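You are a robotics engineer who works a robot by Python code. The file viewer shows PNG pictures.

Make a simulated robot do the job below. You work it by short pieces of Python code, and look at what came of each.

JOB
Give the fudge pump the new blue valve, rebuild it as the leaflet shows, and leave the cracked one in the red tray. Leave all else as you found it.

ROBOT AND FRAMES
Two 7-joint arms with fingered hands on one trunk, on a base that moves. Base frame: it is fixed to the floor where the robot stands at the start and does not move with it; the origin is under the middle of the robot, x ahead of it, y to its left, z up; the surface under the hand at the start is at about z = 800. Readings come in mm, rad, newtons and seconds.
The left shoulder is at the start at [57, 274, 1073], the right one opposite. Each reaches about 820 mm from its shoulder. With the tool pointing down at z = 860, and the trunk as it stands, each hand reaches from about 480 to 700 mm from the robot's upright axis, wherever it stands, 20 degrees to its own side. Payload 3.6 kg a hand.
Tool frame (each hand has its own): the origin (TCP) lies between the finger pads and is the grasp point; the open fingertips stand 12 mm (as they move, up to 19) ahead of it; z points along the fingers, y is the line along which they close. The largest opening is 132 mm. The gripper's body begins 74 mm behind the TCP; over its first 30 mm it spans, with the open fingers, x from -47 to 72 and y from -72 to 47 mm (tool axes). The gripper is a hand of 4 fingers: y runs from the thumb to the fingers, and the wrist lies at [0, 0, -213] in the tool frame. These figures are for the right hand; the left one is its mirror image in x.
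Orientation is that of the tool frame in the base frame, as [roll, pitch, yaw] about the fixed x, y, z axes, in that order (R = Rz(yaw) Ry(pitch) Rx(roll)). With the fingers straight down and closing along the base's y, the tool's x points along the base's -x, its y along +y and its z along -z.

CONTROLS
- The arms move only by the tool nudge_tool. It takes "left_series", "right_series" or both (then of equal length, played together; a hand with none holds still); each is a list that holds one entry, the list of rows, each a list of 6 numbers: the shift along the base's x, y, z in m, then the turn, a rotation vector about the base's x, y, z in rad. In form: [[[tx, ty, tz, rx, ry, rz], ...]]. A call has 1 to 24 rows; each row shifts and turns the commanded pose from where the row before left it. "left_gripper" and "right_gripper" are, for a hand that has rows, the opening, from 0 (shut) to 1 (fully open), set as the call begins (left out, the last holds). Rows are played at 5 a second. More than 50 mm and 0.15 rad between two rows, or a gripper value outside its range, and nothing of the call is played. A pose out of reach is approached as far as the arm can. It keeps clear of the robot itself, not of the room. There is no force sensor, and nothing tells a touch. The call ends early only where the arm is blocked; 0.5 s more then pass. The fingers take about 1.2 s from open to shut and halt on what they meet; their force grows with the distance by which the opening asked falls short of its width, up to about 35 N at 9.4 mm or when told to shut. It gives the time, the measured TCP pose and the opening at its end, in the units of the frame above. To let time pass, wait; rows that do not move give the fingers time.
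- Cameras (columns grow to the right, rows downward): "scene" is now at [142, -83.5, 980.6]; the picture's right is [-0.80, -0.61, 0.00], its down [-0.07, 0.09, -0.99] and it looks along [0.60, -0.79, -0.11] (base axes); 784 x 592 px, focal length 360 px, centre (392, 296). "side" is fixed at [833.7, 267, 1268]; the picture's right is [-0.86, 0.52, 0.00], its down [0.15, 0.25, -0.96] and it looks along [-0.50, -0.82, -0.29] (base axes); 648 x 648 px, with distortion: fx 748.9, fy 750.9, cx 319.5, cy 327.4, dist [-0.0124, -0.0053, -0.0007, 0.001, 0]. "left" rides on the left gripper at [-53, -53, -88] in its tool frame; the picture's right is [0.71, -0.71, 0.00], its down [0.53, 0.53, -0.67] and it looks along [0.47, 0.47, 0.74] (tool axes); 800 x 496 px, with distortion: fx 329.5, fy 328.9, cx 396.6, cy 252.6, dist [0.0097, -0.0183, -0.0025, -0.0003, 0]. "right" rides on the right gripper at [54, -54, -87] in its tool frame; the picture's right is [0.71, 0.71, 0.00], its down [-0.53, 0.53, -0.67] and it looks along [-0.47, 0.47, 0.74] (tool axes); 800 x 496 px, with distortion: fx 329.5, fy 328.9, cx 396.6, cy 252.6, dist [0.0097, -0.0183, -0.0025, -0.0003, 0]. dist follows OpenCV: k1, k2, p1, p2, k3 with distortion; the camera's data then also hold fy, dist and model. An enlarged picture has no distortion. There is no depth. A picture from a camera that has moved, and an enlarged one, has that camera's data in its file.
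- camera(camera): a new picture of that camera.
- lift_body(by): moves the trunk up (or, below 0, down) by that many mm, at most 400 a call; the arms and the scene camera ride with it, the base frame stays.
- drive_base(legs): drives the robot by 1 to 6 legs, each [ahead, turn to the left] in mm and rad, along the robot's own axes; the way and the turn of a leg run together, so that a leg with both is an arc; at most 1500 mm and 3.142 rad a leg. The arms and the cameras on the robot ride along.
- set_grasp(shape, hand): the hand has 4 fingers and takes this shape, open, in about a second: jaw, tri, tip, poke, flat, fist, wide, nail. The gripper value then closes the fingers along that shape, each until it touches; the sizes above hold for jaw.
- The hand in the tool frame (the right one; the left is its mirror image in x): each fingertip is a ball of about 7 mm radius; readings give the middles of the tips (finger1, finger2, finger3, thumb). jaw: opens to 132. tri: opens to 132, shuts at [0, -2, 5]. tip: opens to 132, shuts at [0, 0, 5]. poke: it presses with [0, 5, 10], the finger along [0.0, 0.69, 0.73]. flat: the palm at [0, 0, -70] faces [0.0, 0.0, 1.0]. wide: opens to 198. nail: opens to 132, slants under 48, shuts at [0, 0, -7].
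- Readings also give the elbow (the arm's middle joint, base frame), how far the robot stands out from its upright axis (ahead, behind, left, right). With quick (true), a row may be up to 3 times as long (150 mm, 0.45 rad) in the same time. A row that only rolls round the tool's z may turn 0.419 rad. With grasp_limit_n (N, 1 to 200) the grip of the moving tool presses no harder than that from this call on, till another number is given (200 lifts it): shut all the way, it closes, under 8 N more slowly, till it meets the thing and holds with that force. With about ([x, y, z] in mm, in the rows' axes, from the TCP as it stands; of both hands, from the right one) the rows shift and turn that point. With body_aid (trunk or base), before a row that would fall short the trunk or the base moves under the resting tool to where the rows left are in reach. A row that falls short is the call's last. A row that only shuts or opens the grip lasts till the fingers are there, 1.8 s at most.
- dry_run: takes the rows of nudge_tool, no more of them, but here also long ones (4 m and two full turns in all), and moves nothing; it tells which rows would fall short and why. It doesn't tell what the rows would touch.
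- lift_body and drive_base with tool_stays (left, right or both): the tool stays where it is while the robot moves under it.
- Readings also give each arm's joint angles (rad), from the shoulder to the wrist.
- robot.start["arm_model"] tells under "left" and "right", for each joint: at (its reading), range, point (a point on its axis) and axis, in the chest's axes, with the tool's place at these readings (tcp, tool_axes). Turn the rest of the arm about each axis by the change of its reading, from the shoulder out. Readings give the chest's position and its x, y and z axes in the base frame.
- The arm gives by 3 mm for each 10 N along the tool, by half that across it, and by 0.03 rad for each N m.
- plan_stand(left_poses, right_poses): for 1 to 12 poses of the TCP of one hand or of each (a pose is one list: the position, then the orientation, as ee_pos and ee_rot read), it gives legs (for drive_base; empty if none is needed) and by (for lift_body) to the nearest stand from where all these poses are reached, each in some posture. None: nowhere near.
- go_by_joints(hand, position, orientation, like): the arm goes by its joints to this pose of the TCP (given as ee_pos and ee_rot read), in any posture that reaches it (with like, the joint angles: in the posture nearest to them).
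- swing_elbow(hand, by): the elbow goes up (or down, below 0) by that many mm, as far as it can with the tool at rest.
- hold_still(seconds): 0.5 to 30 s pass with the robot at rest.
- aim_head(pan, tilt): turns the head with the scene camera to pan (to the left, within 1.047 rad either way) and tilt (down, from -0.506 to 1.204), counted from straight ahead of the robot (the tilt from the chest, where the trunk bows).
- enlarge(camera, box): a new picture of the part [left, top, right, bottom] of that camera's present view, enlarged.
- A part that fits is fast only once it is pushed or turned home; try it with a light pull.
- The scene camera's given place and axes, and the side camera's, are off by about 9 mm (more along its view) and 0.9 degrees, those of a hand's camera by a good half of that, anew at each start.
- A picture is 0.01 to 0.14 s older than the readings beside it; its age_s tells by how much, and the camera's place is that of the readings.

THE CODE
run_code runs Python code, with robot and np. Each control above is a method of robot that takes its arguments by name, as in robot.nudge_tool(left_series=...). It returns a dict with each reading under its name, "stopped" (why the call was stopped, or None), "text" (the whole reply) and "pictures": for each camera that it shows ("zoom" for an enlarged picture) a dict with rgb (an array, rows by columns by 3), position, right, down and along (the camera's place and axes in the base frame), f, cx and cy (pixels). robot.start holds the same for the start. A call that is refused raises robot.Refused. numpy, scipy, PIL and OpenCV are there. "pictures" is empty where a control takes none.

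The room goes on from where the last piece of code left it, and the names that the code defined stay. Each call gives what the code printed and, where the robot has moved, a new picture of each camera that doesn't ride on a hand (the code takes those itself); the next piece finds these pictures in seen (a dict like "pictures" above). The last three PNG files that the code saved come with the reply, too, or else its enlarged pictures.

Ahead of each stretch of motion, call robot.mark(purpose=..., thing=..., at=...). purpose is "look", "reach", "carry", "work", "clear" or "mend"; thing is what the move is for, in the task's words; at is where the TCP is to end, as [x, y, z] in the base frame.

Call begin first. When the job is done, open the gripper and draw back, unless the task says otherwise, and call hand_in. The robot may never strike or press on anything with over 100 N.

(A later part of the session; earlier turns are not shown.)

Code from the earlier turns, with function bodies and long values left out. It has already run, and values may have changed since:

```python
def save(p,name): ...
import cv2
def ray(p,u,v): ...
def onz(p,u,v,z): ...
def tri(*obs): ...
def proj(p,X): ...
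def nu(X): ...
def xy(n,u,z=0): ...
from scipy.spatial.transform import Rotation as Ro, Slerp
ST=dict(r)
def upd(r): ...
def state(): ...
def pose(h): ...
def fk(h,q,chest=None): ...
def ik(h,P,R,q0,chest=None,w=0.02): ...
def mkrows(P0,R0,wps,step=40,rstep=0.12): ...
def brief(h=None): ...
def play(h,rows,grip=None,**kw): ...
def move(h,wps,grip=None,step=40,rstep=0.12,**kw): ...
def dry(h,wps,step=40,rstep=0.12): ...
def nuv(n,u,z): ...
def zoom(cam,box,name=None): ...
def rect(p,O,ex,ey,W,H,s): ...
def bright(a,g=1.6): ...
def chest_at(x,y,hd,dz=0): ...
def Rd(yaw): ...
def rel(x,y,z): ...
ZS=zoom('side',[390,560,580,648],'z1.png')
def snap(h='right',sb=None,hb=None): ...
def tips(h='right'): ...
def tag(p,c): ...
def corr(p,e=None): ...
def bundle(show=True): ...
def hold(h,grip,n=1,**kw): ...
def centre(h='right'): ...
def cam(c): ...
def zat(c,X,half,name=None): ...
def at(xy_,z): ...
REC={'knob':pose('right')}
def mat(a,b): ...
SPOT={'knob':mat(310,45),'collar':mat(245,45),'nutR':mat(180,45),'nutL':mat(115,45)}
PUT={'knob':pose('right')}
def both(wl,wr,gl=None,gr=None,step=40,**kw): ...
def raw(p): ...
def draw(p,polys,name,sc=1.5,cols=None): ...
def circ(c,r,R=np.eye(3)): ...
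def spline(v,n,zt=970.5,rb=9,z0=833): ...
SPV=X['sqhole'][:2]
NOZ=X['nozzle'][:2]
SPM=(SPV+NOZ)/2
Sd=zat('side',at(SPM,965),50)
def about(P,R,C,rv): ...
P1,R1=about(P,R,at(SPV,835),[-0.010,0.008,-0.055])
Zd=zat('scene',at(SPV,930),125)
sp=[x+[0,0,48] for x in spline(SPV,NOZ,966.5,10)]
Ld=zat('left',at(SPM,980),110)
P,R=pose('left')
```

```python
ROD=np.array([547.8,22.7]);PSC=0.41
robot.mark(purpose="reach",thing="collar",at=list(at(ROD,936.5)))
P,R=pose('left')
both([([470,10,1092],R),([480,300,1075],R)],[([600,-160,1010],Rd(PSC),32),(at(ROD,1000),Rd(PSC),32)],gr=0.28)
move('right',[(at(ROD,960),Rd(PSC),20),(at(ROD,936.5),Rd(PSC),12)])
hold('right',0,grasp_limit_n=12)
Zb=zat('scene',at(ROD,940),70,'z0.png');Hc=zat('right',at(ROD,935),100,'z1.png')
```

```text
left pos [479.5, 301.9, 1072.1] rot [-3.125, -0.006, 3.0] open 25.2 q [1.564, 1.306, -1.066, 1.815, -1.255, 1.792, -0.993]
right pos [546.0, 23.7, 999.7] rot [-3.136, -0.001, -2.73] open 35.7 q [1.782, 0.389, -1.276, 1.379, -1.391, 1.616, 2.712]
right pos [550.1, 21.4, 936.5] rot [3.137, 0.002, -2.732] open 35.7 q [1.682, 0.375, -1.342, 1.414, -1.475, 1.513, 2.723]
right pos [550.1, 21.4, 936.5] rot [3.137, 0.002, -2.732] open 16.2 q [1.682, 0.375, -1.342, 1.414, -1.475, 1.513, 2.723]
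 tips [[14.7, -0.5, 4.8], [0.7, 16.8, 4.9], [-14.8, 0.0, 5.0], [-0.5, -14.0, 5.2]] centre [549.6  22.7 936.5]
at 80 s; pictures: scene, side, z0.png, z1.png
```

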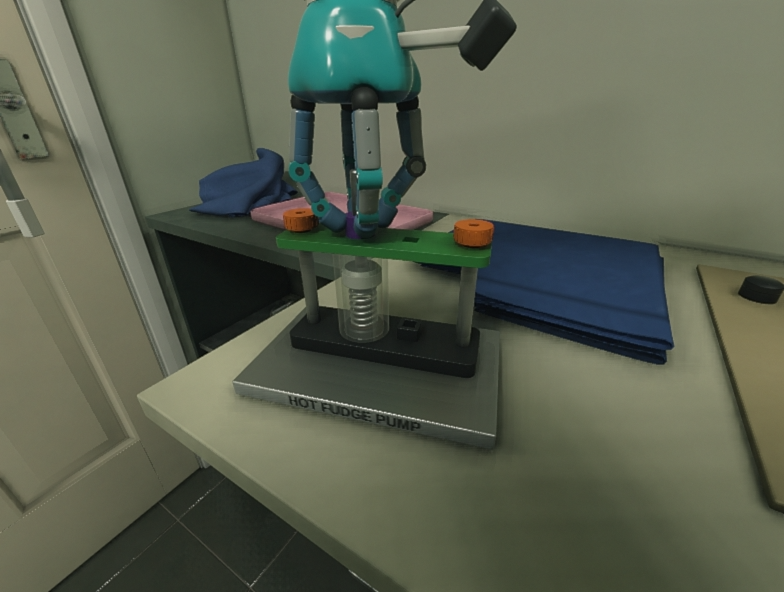

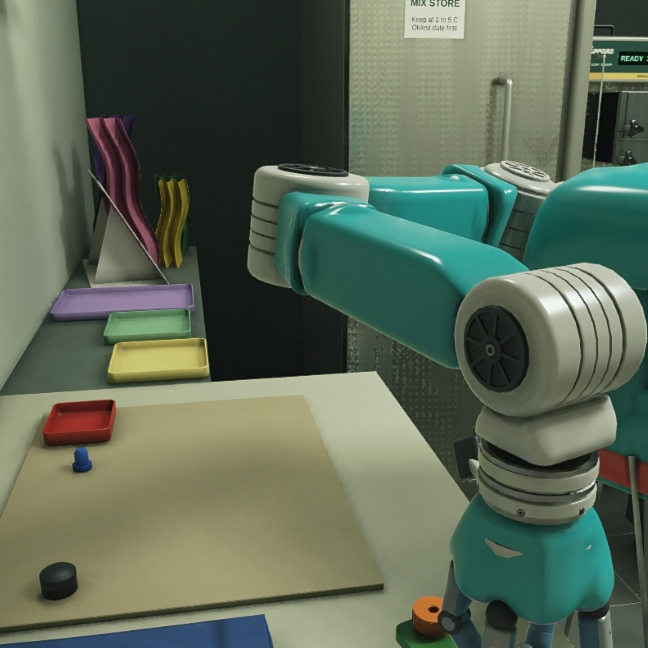

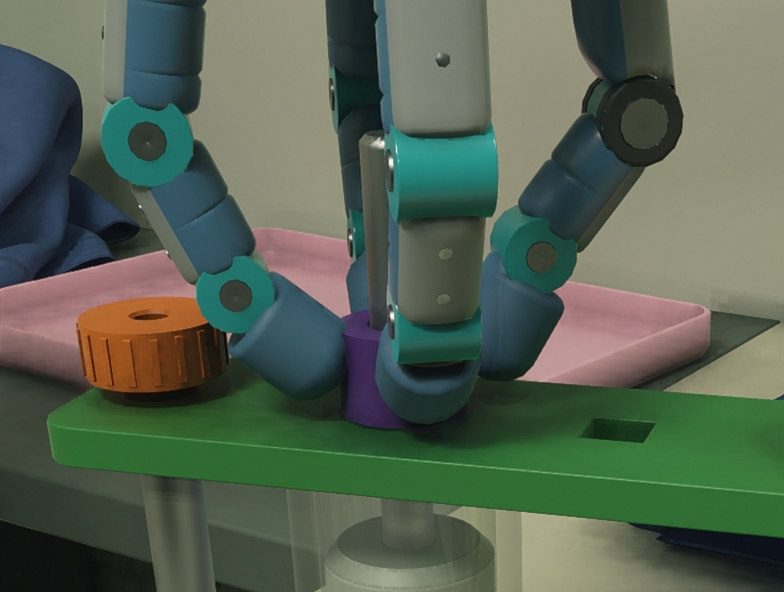

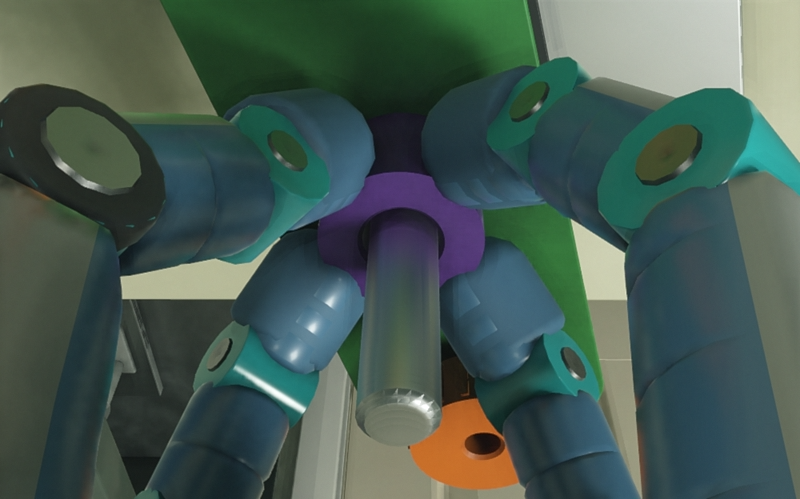

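```python
CMD={h:pose(h) for h in('left','right')}
CMD['right']=(np.array([549.6,21.7,936.6]),Rd(PSC))
def go(h,wps,grip=None,step=40,rstep=0.12,quiet=False,**kw):
    # absolute moves of the tracked commanded pose
    P0,R0=CMD[h];rows=mkrows(P0,R0,wps,step,rstep);r=play(h,rows,grip,**kw)
    R1=R0
    for w in wps:R1=w[1] if w[1] is not None else R1
    CMD[h]=(np.array(wps[-1][0],float),R1)
    if r['stopped']:CMD[h]=pose(h)
    P,R=pose(h)
    print(h,'at',P,'err',(P-CMD[h][0]).round(1),'roterr(mrad)',(Ro.from_matrix(R@CMD[h][1].T).as_rotvec()*1000).round(0),'open',ST[h+'_opening'],'j7',ST[h+'_joint angles'][6],'t',ST['time'])
    return r
REC['collar']=pose('right')
K=SPOT['collar'];Rc=Rd(PSC)
robot.mark(purpose="carry",thing="collar",at=list(at(K,822)))
go('right',[(at(ROD,944),Rc,8),(at(ROD,998),Rc,14)])
go('right',[([570,-110,995],Rc),(at(K+[-20,45],900),Rc),(at(K,845),Rc,30),(at(K,822.5),Rc,10)])
Sk=zat('side',at(K,820),50,'z0.png');print(ST['right_fingertips'])
```

```text
right at [548.9  21.3 997.3] err [ 1.1 -1.4 -0.7] roterr(mrad) [ 5. -0. -0.] open 16.2 j7 2.705 t 81.6
right at [ 661.9 -375.   824.9] err [ 1.1 -0.3  2.4] roterr(mrad) [ 6. -3. -0.] open 16.9 j7 1.96 t 85.5
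[[14.7, -0.5, 4.8], [0.7, 16.8, 4.9], [-15.0, -0.1, 4.9], [-1.0, -13.8, 4.9]]
at 86 s; pictures: scene, side, z0.png
```

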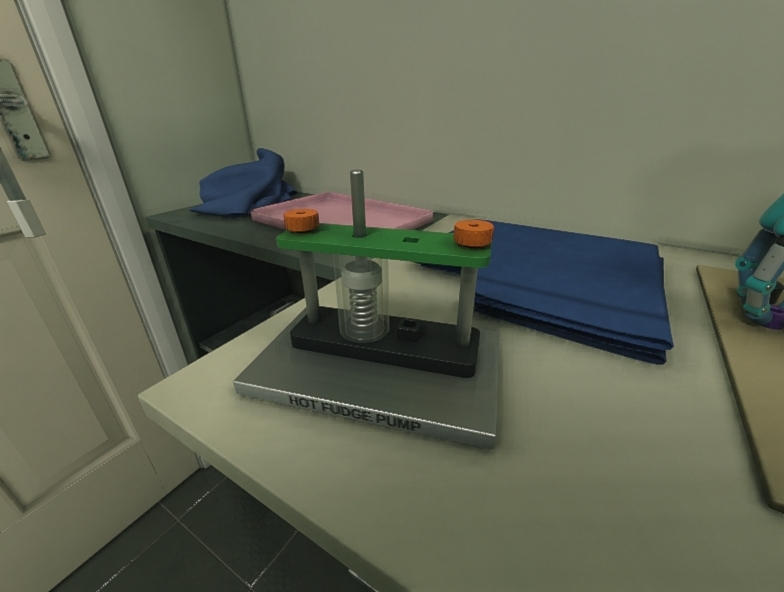

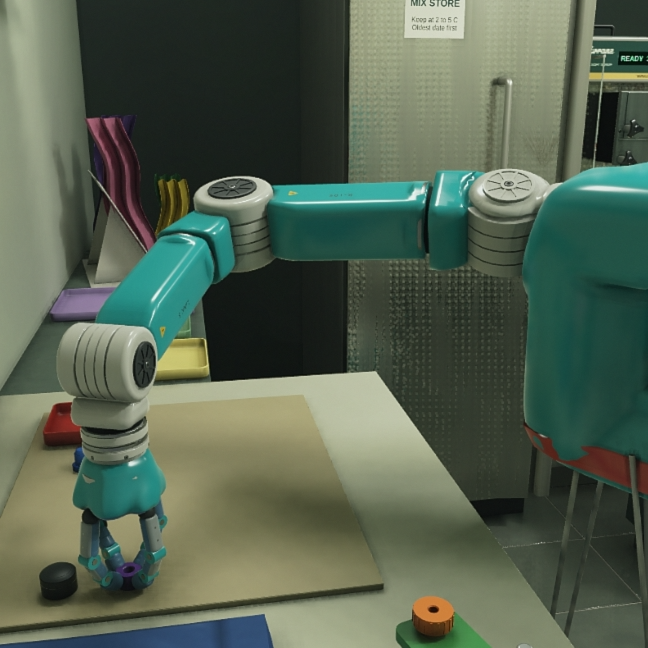

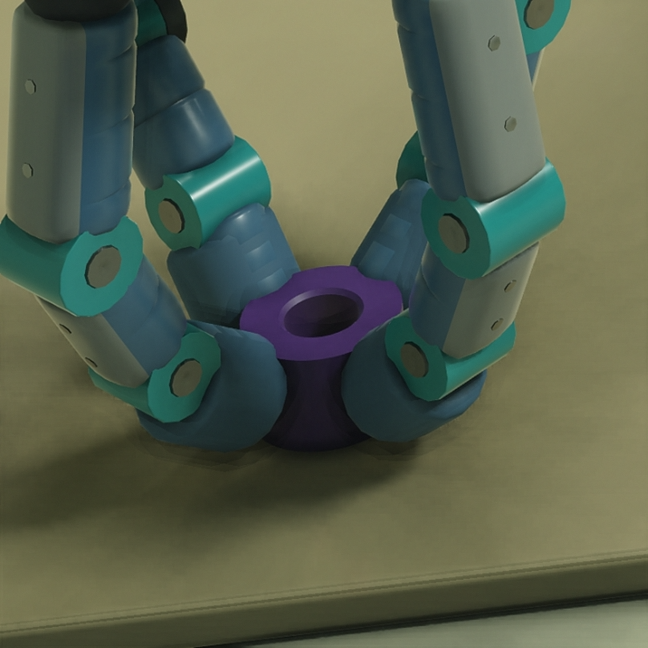

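```python
ZMAT=807.0
robot.mark(purpose="clear",thing="collar",at=list(at(K,860)))
hold('right',0.28);PUT['collar']=pose('right')
NR=np.array([540.7,-64.7]);NL=np.array([551.8,72.4])
robot.mark(purpose="reach",thing="right nut",at=list(at(NR,935.5)))
go('right',[(at(K,850),Rc,20),(at(K+[-30,70],930),Rc),(at(NR+[10,-40],985),Rd(0.3)),(at(NR,965),Rd(0.3),25)],grip=0.32)
print(ST['right_joint angles'])
Hn=zat('right',at(NR,934),100);draw(Hn,[circ(at(NR,933.6),13.2),circ(at(NR,933.6),3)],'z1.png')
Sk=zat('side',at(K,820),50,'z0.png')
```

```text
right pos [662.2, -375.2, 821.7] rot [3.135, 0.001, -2.732] open 37.6 q [1.164, 1.244, -1.325, 1.607, -1.581, 1.278, 1.96]
 tips [[25.0, 0.9, 4.9], [-0.4, 24.9, 4.2], [-25.4, -0.1, 4.9], [0.1, -24.8, 5.6]] centre [ 662.4 -375.1  821.7]
right at [541.7 -62.8 963.8] err [ 1.   1.9 -1.2] roterr(mrad) [ 8.  1. -3.] open 43.1 j7 2.896 t 90.1
[1.618, 0.648, -1.265, 1.745, -1.464, 1.571, 2.896]
at 90 s; pictures: scene, side, z1.png, z0.png
```

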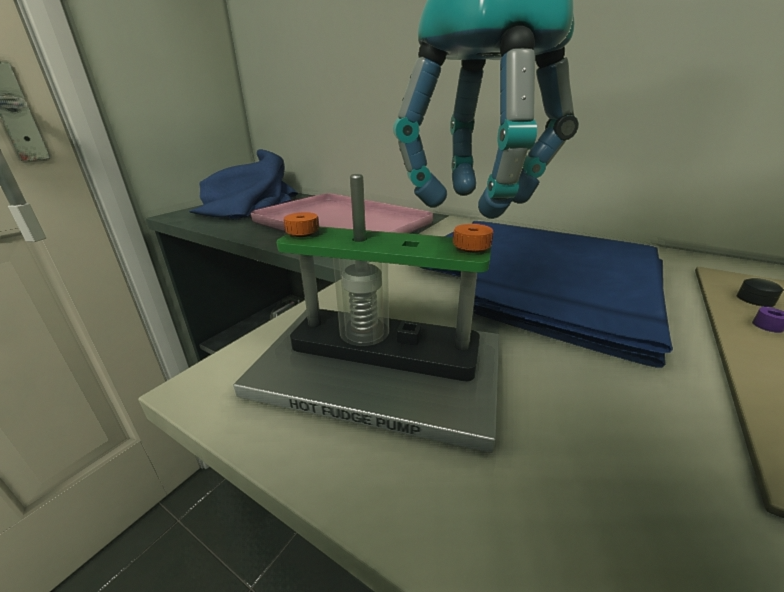

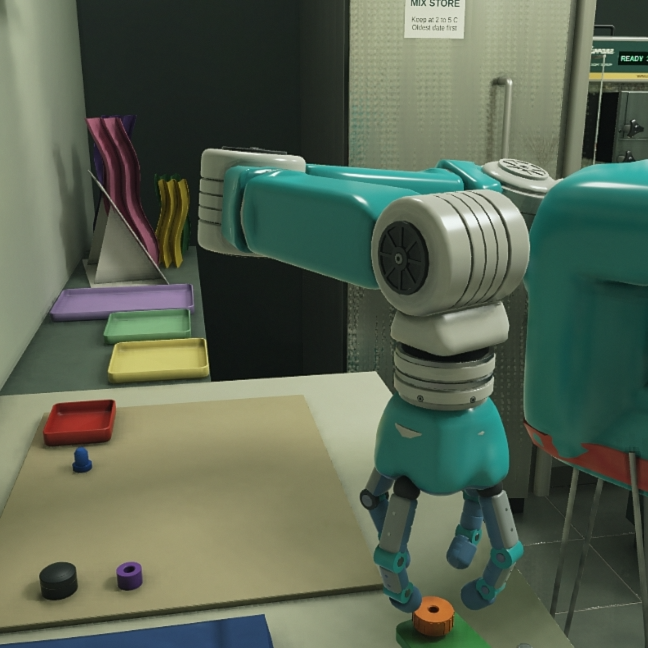

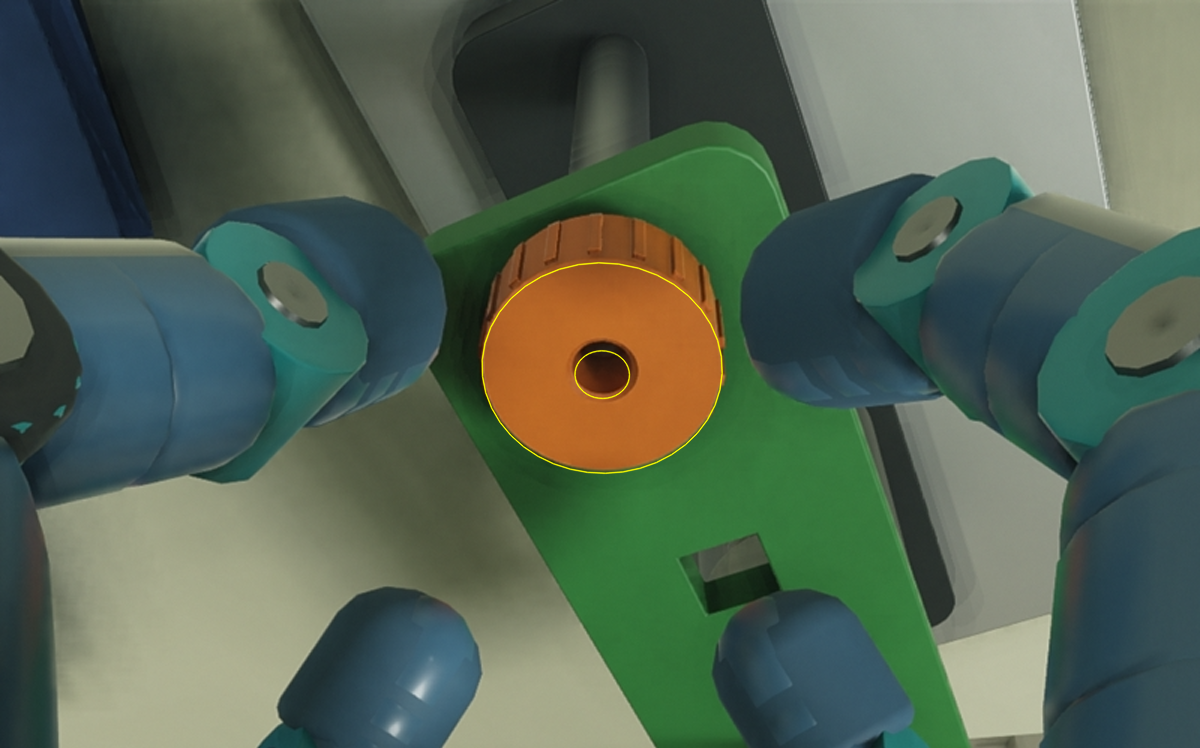

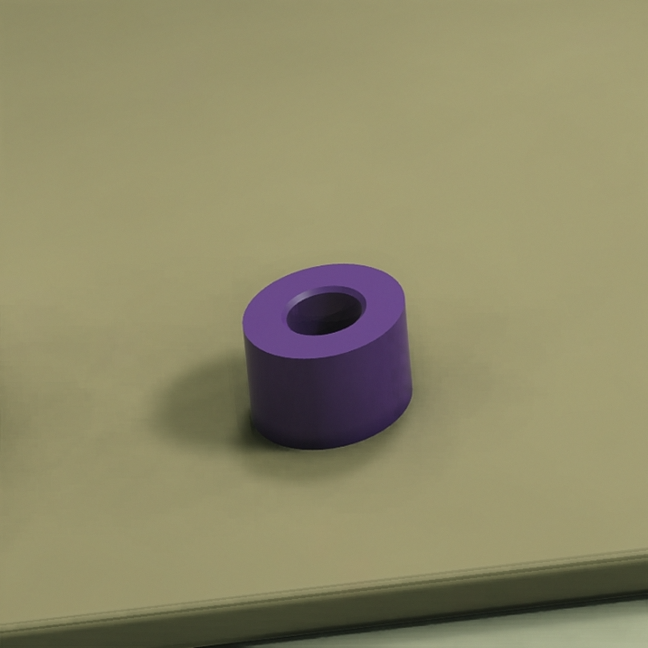

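```python
CMD['right']=(CMD['right'][0]+[1.0,0.2,0],Ro.from_rotvec([0.004,0,0]).as_matrix()@CMD['right'][1])
go('right',[(at(NR,935.5),Rd(0.3),12)])
hold('right',0,grasp_limit_n=30)
Zn0=zat('scene',at(NR,945),70,'z0.png');REC['nutR']=pose('right')
def roll(h,ang,dz=0,rs=0.40,**kw):
    n=int(np.ceil(abs(ang)/rs));P0,R0=CMD[h]
    rows=[[0.,0.,dz/n/1000,0.,0.,ang/n]]*n
    try:r=play(h,rows,**kw)
    except robot.Refused as e:print('refused',e);return None
    CMD[h]=(P0+[0,0,dz],Ro.from_rotvec([0,0,ang]).as_matrix()@R0)
    if r['stopped']:CMD[h]=pose(h)
    P,R=pose(h)
    print(h,'at',P,'err',(P-CMD[h][0]).round(1),'roterr',(Ro.from_matrix(R@CMD[h][1].T).as_rotvec()*1000).round(0),'open',ST[h+'_opening'],'q',ST[h+'_joint angles'],'t',ST['time'],'\n tips',ST[h+'_fingertips'],centre(h))
    return r
robot.mark(purpose="work",thing="right nut",at=list(at(NR,937)))
roll('right',2.8,1.0)
Zn1=zat('scene',at(NR,945),70,'z1.png');Hn=zat('right',at(NR,934),100,'z2.png')
```

```text
right at [541.7 -64.4 934.4] err [ 1.   0.3 -1.1] roterr(mrad) [-1. -1. -3.] open 43.1 j7 2.902 t 91.2
right pos [539.1, -64.2, 934.1] rot [-3.141, 0.001, -2.845] open 23.1 q [1.576, 0.632, -1.3, 1.752, -1.515, 1.534, 2.902]
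 tips [[15.6, 0.1, 4.5], [0.2, 17.1, 4.9], [-18.2, -0.1, 4.7], [-0.1, -16.4, 3.9]] centre [540.2 -63.5 934.1]
right at [542.  -64.3 934.5] err [ 1.3  0.4 -2. ] roterr [-1.  4. -0.] open 22.3 q [1.539, 0.618, -1.253, 1.742, -1.539, 1.578, 0.094] t 94.6 
 tips [[14.8, -0.5, 4.0], [0.1, 15.4, 5.4], [-16.3, -0.1, 4.2], [0.1, -15.3, 4.0]] [541.2 -64.3 934.5]
at 95 s; pictures: scene, side, z0.png, z1.png, z2.png
```

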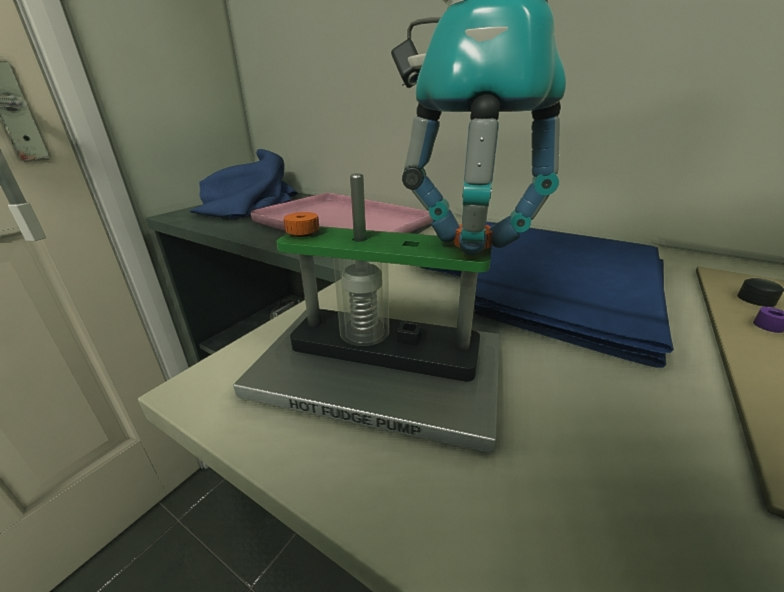

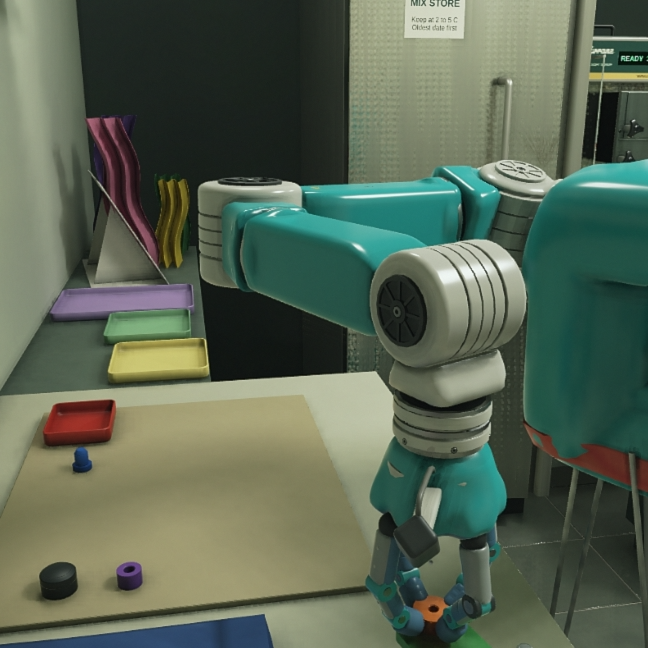

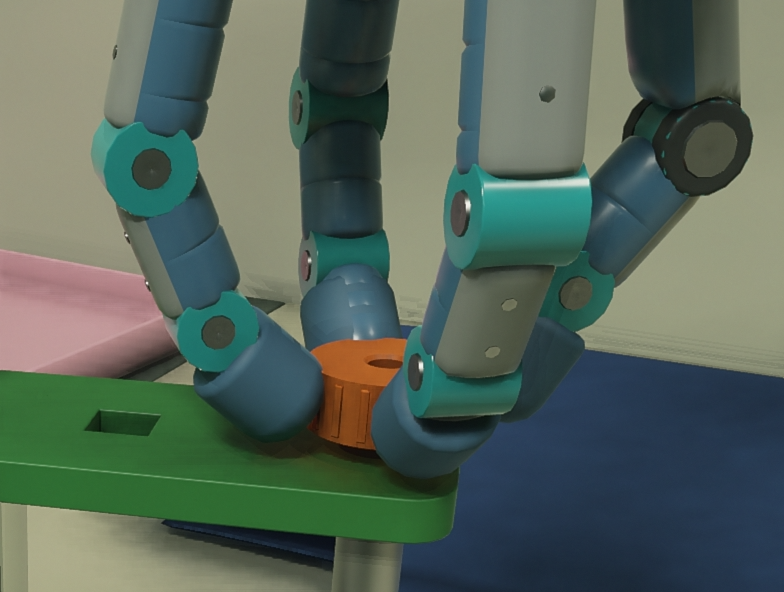

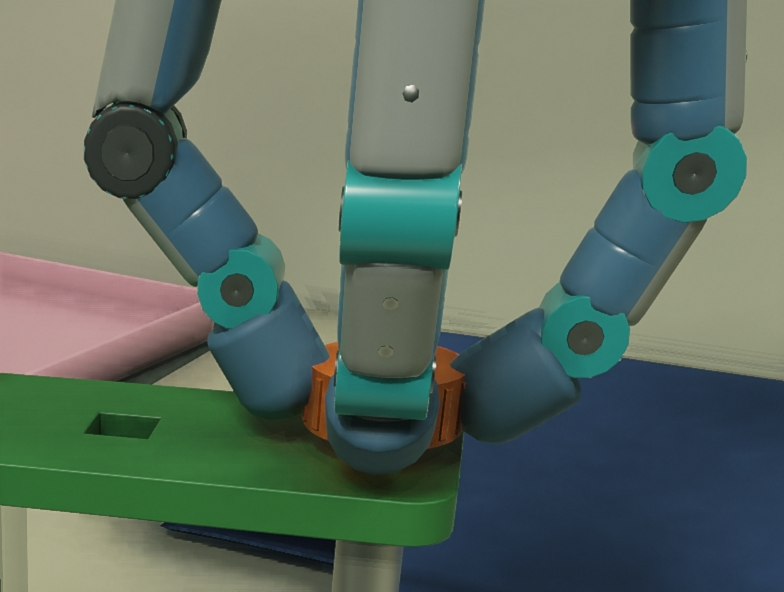

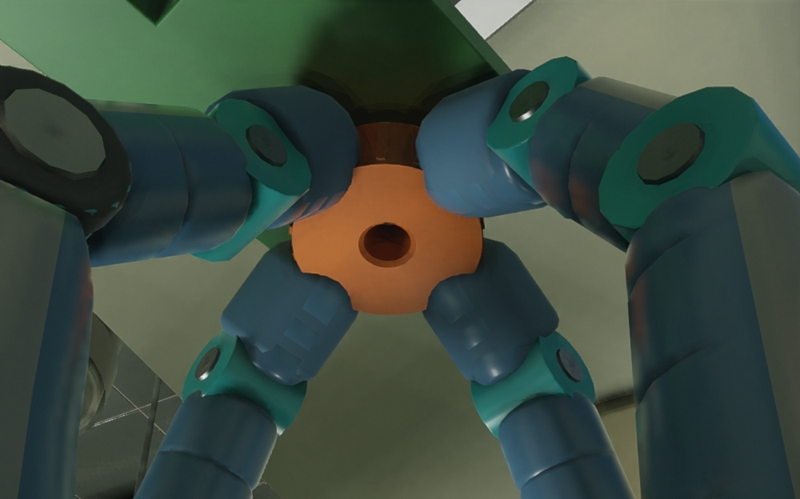

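```python
roll('right',2.95,0.6)
Hn2=zat('right',at(NR,934),60,'z2.png')
hold('right',0.29)
Zn2=zat('scene',at(NR,930),40);draw(Zn2,[circ(at(NR,933.6),13.1),circ(at(NR,922),13.1),circ(at(SPV,918.8),8)],'z0.png')
Sn=zat('side',at(NR,934),40);draw(Sn,[circ(at(NR,933.6),13.1)],'z1.png')
```

```text
right at [540.2 -64.4 935.2] err [-0.5  0.3 -1.9] roterr [ 3. -1. -0.] open 22.3 q [1.52, 0.614, -1.227, 1.754, -1.56, 1.597, -2.847] t 96.7 
 tips [[14.8, -0.5, 4.0], [0.1, 15.4, 5.4], [-17.0, 0.1, 4.5], [0.1, -15.3, 4.0]] [541.3 -64.6 935.2]
right pos [539.6, -65.7, 936.2] rot [3.14, 0.001, 2.904] open 37.9 q [1.522, 0.616, -1.227, 1.752, -1.559, 1.599, -2.843]
 tips [[25.4, 0.3, 5.6], [0.3, 26.3, 5.1], [-25.1, 0.1, 4.5], [0.0, -24.9, 4.6]] centre [539.6 -65.  936.2]
at 98 s; pictures: scene, side, z2.png, z0.png, z1.png
```

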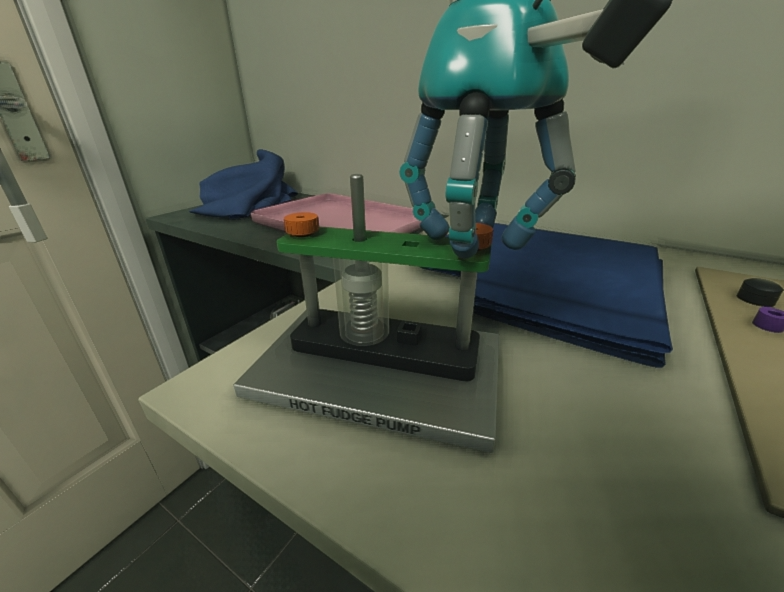

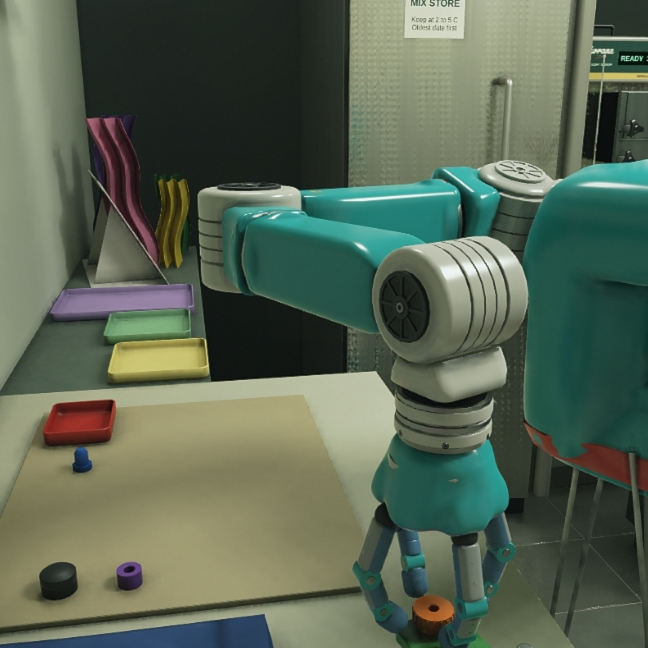

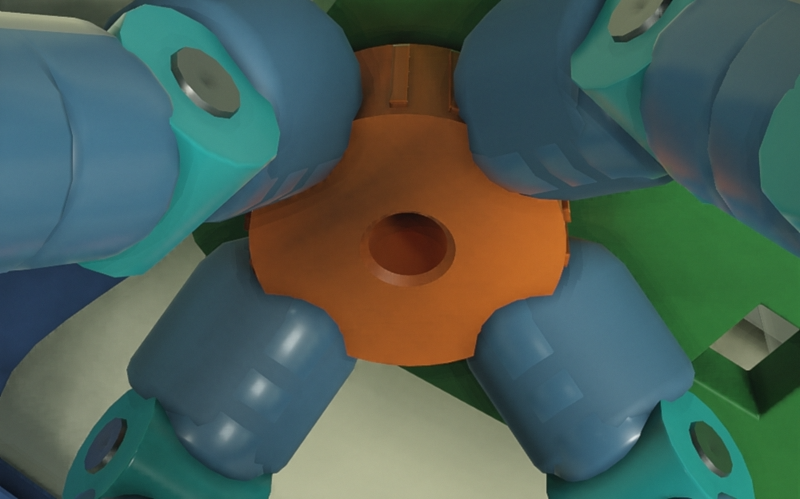

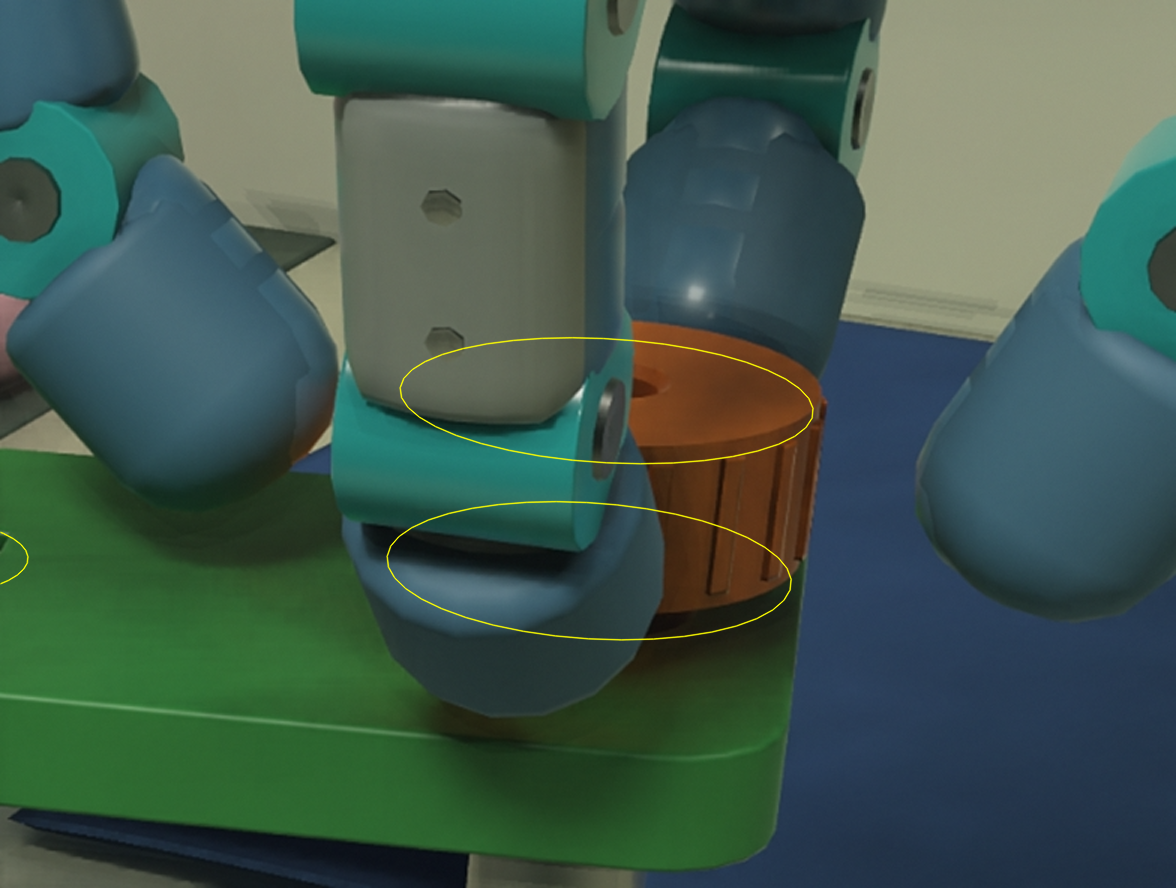

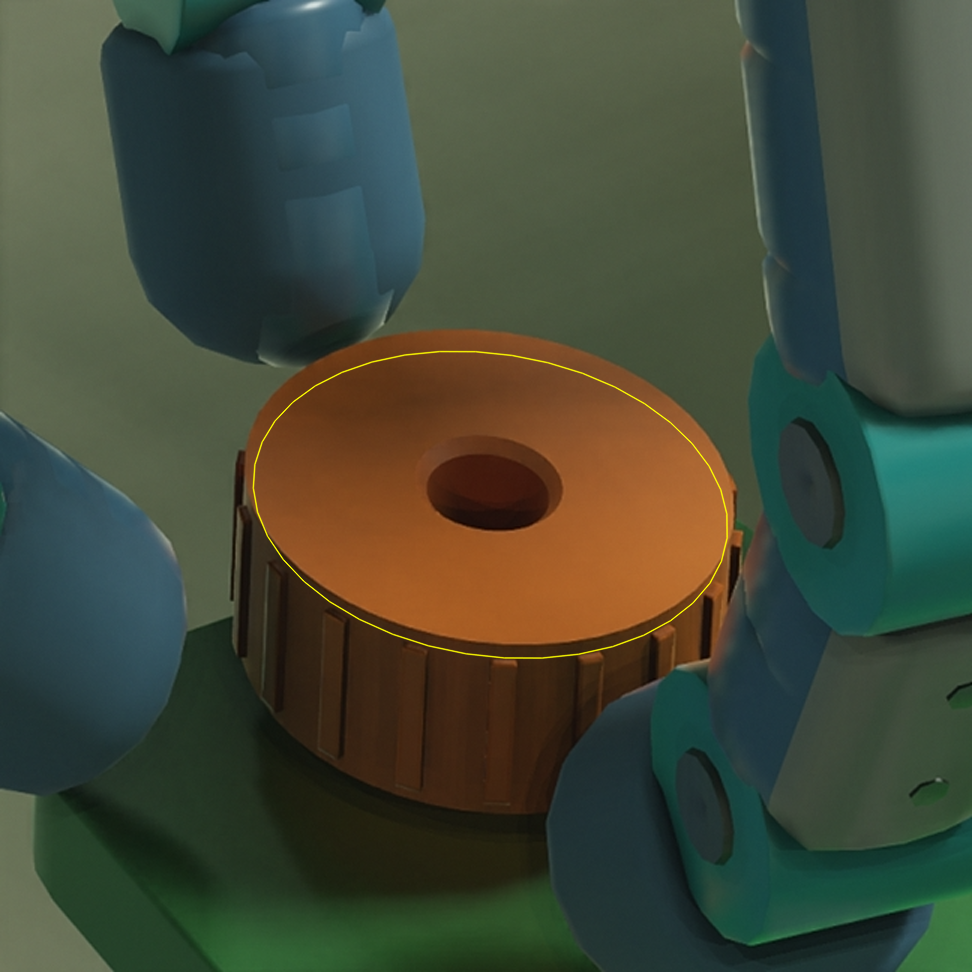

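```python
def zline(p,u,v,xy_):
    o,d=ray(p,u,v);t=((np.array(xy_)-o[:2])@d[:2])/(d[:2]@d[:2]);Y=o+t*d
    return round(float(Y[2]),2),(Y[:2]-xy_).round(2)
print(zline(corr(ZS),147,480,NR),zline(Sn,490/1.5,483/1.5,NR))
roll('right',-5.75,0.4)
hold('right',0,grasp_limit_n=15)
roll('right',5.75,2.8)
Sn=zat('side',at(NR,934),40);draw(Sn,[circ(at(NR,933.6),13.1)],'z1.png',1)
Zn2=zat('scene',at(NR,930),40);draw(Zn2,[circ(at(NR,933.6),13.1),circ(at(NR,922),13.1)],'z0.png',1)
```

```text
(933.81, array([ 0.04, -0.03])) (934.74, array([-0.01,  0.01]))
right at [539.6 -66.4 937.3] err [-1.1 -1.7 -0.2] roterr [ 4. -1. -1.] open 37.9 q [1.599, 0.646, -1.316, 1.759, -1.494, 1.518, 2.899] t 101.9 
 tips [[25.4, 0.3, 5.6], [0.3, 26.3, 5.1], [-25.1, 0.1, 4.5], [0.0, -24.9, 4.6]] [539.3 -65.8 937.3]
right pos [539.5, -66.5, 937.2] rot [3.138, 0.002, -2.841] open 20.9 q [1.599, 0.644, -1.316, 1.759, -1.494, 1.52, 2.897]
 tips [[16.2, -0.1, 5.5], [-0.2, 19.2, 4.5], [-19.4, -0.1, 5.7], [-0.2, -16.1, 4.5]] centre [540.6 -64.5 937.2]
right at [539.6 -65.  937.7] err [-1.1 -0.3 -2.6] roterr [4. 0. 4.] open 19.5 q [1.525, 0.62, -1.218, 1.756, -1.552, 1.606, -2.85] t 106.7 
 tips [[15.6, -0.8, 4.1], [0.4, 18.4, 4.4], [-17.8, 0.2, 5.8], [0.1, -16.1, 4.4]] [540.9 -64.1 937.7]
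at 107 s; pictures: scene, side, z1.png, z0.png
```

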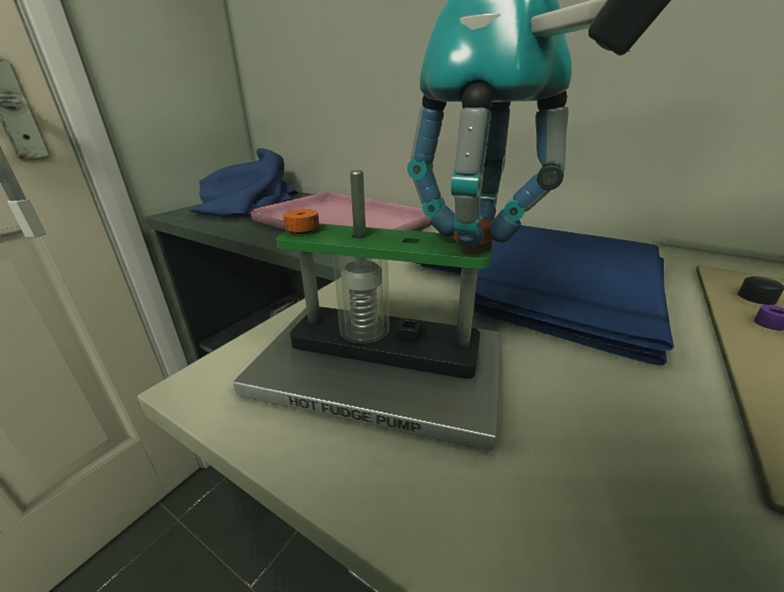

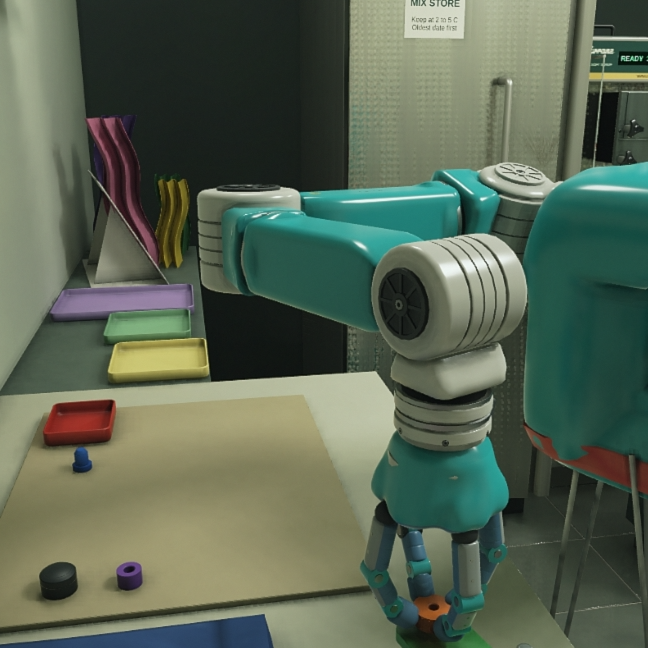

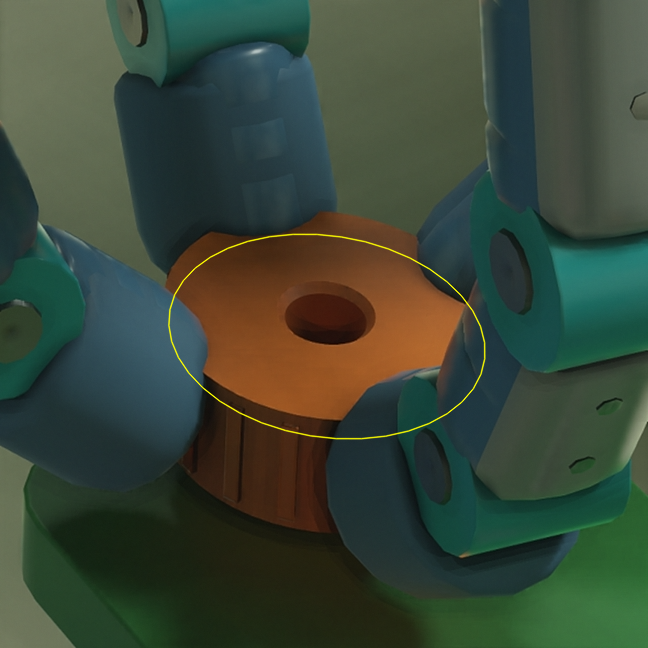

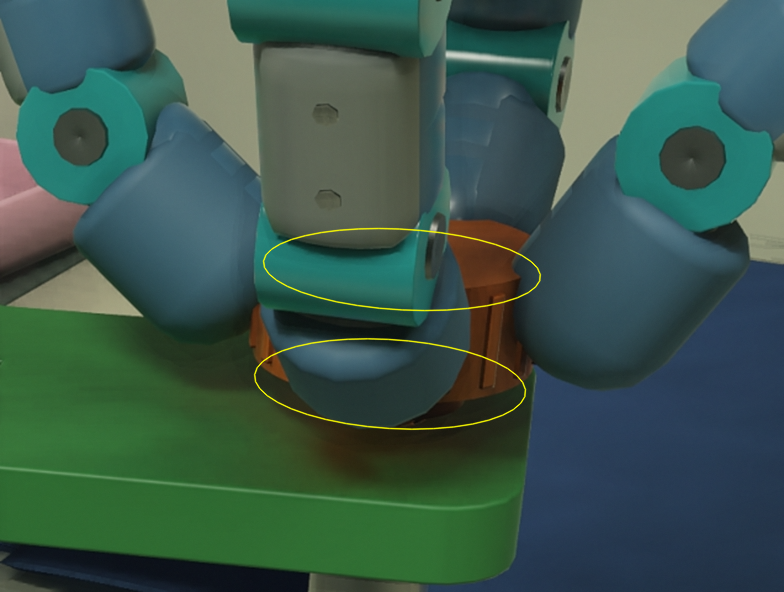

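```python
print(zline(Sn,330,313,NR))
def holez(XY,z0,c='side',name=None):
    p=zat(c,at(XY,z0),40);a=np.asarray(p['rgb']).astype(float)
    cc=proj(p,at(XY,z0));g=cv2.GaussianBlur(a[...,0],(0,0),1.5)
    u0,v0=int(cc[0]),int(cc[1]);w=g[v0-90:v0+60,u0-70:u0+70]
    m=(w<0.62*np.median(w)).astype('uint8');n,lab,stt,cen=cv2.connectedComponentsWithStats(m)
    best=None
    for i in range(1,n):
        x,y,ww,hh,ar=stt[i]
        if ar>800 and x>0 and y>0 and x+ww<w.shape[1] and y+hh<w.shape[0]: best=(u0-70+x+ww/2,v0-90+y+hh/2)
    if name:save(p,name)
    return (zline(p,*best,XY) if best else None)
print(holez(NR,935))
turnsR=2*5.75
for k in range(3):
    upd(robot.nudge_tool(right_series=[[[0.]*6]],right_gripper=0.27))
    roll('right',-5.75,-1.9)
    upd(robot.nudge_tool(right_series=[[[0.]*6]],right_gripper=0.,grasp_limit_n=15))
    roll('right',5.75,2.85);turnsR+=5.75
    hz=holez(NR,936+k,name='z0.png');e=pose('right')[0][2]-CMD['right'][0][2];print('turns',turnsR/6.283,'hole',hz,'zerr',e)
    if e>-1.3 or hz is None or hz[0]>933.8+turnsR/6.283+0.5 or hz[0]<933.8+turnsR/6.283-1.0:break
Zn2=zat('scene',at(NR,930),40,'z1.png')
```

```text
(935.66, array([-0.18,  0.16]))
(934.49, array([-0.15,  0.14]))
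right at [539.7 -66.6 938.6] err [-1.  -1.9  0.2] roterr [ 6. -2. -6.] open 34.9 q [1.602, 0.646, -1.314, 1.761, -1.491, 1.52, 2.908] t 111.7 
 tips [[24.8, 0.1, 4.2], [-0.3, 24.3, 5.6], [-24.3, 0.6, 5.2], [0.3, -24.5, 5.0]] [539.5 -66.8 938.6]
right at [538.3 -66.8 937.8] err [-2.4 -2.1 -3.5] roterr [2. 5. 4.] open 21.0 q [1.524, 0.618, -1.213, 1.756, -1.548, 1.613, -2.852] t 116.3 
 tips [[14.4, 0.3, 4.8], [0.1, 19.1, 5.2], [-17.8, 0.2, 4.5], [-0.4, -15.0, 5.2]] [540.4 -65.2 937.8]
turns 2.745503740251472 hole (935.32, array([-0.16,  0.14])) zerr -3.4500000000000455
at 116 s; pictures: scene, side, z0.png, z1.png
```

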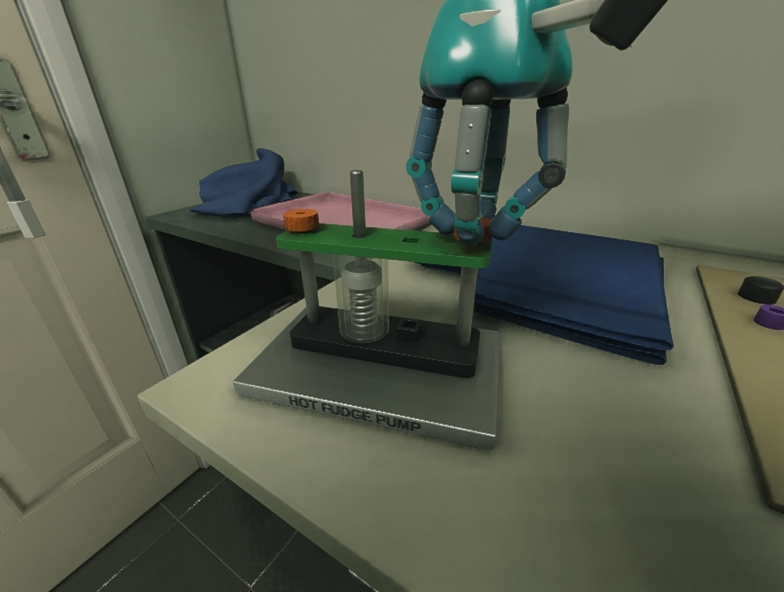

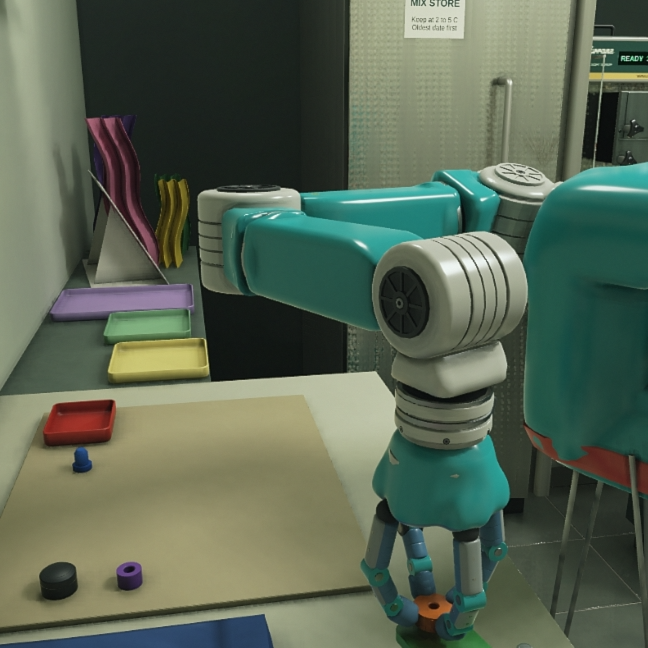

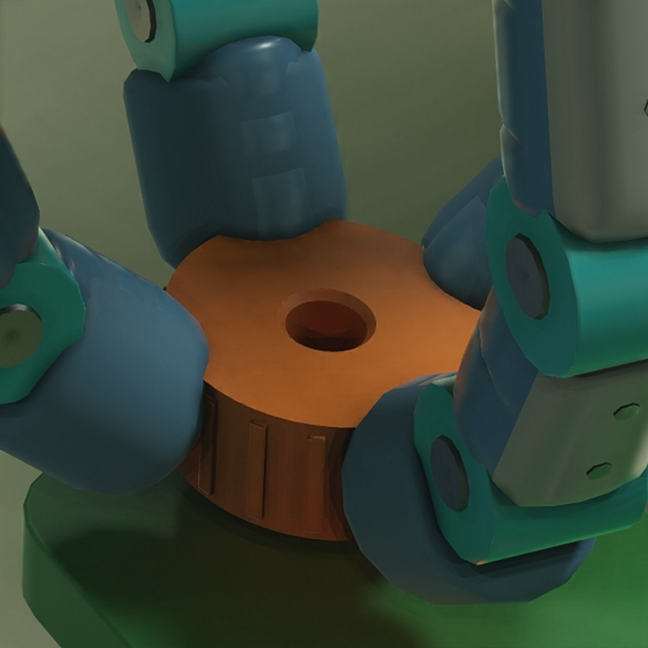

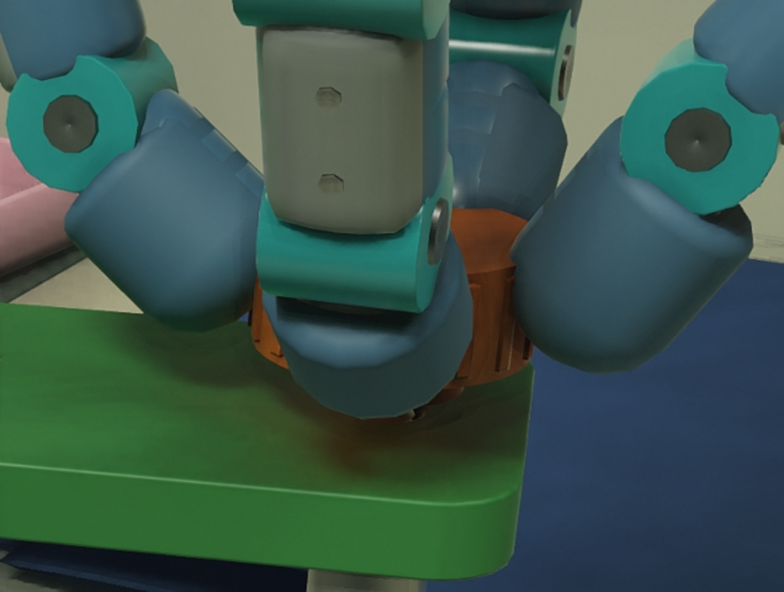

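```python
def grip(h,g,**kw): return upd(robot.nudge_tool(**{h+'_series':[[[0.]*6]],h+'_gripper':float(g)},**kw))
def roll(h,ang,dz=0,rs=0.41,dxy=(0,0),quiet=True,**kw):
    n=int(np.ceil(abs(ang)/rs));P0,R0=CMD[h]
    rows=[[dxy[0]/n/1000,dxy[1]/n/1000,dz/n/1000,0.,0.,ang/n]]*n
    r=play(h,rows,**kw)
    CMD[h]=(P0+[dxy[0],dxy[1],dz],Ro.from_rotvec([0,0,ang]).as_matrix()@R0)
    if r['stopped']:CMD[h]=pose(h)
    P,R=pose(h)
    print(h,'at',P,'err',(P-CMD[h][0]).round(1),'roterr',(Ro.from_matrix(R@CMD[h][1].T).as_rotvec()*1000).round(0),'open',ST[h+'_opening'],'j7',ST[h+'_joint angles'][6],'t',ST['time'])
    if not quiet:print('  tips',ST[h+'_fingertips'],centre(h))
    return r
top=936.5;first=True
for k in range(4):
    grip('right',0.27)
    roll('right',-5.72,top+1.5-CMD['right'][0][2],dxy=(0.9,1.3) if first else (0,0));first=False
    grip('right',0,grasp_limit_n=15)
    roll('right',5.72,3.3);turnsR+=5.72
    hz=holez(NR,top+1,name='z0.png');e=pose('right')[0][2]-CMD['right'][0][2];print('turns',turnsR/6.283,'hole',hz,'zerr',e)
    if hz is None:break
    rise=hz[0]+1.2-top;top=hz[0]+1.2;print('rise',rise)
    if e>-1.2 or not 0.5<rise<1.35:break
Zn2=zat('scene',at(NR,930),40,'z1.png')
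```

```text
right at [542.1 -64.2 937.6] err [ 0.5 -0.8 -0.4] roterr [ 3. -0. -4.] open 36.8 j7 2.868 t 120.9
right at [542.  -65.1 939.4] err [ 0.4 -1.7 -1.9] roterr [-3.  1. -2.] open 22.5 j7 -2.852 t 125.7
turns 3.6558968645551486 hole (936.16, array([-0.1 ,  0.09])) zerr -1.8999999999999773
rise 0.8600000000000136
right at [541.4 -63.7 938.2] err [-0.2 -0.3 -0.7] roterr [ 3. -2. -2.] open 35.9 j7 2.866 t 130.6
right at [541.8 -65.4 941.4] err [ 0.2 -2.  -0.8] roterr [ 1. -0. -3.] open 19.7 j7 -2.852 t 135.6
turns 4.566289988858824 hole (939.92, array([ 0.56, -0.49])) zerr -0.7599999999999909
rise 3.759999999999991
at 136 s; pictures: scene, side, z0.png, z1.png
```

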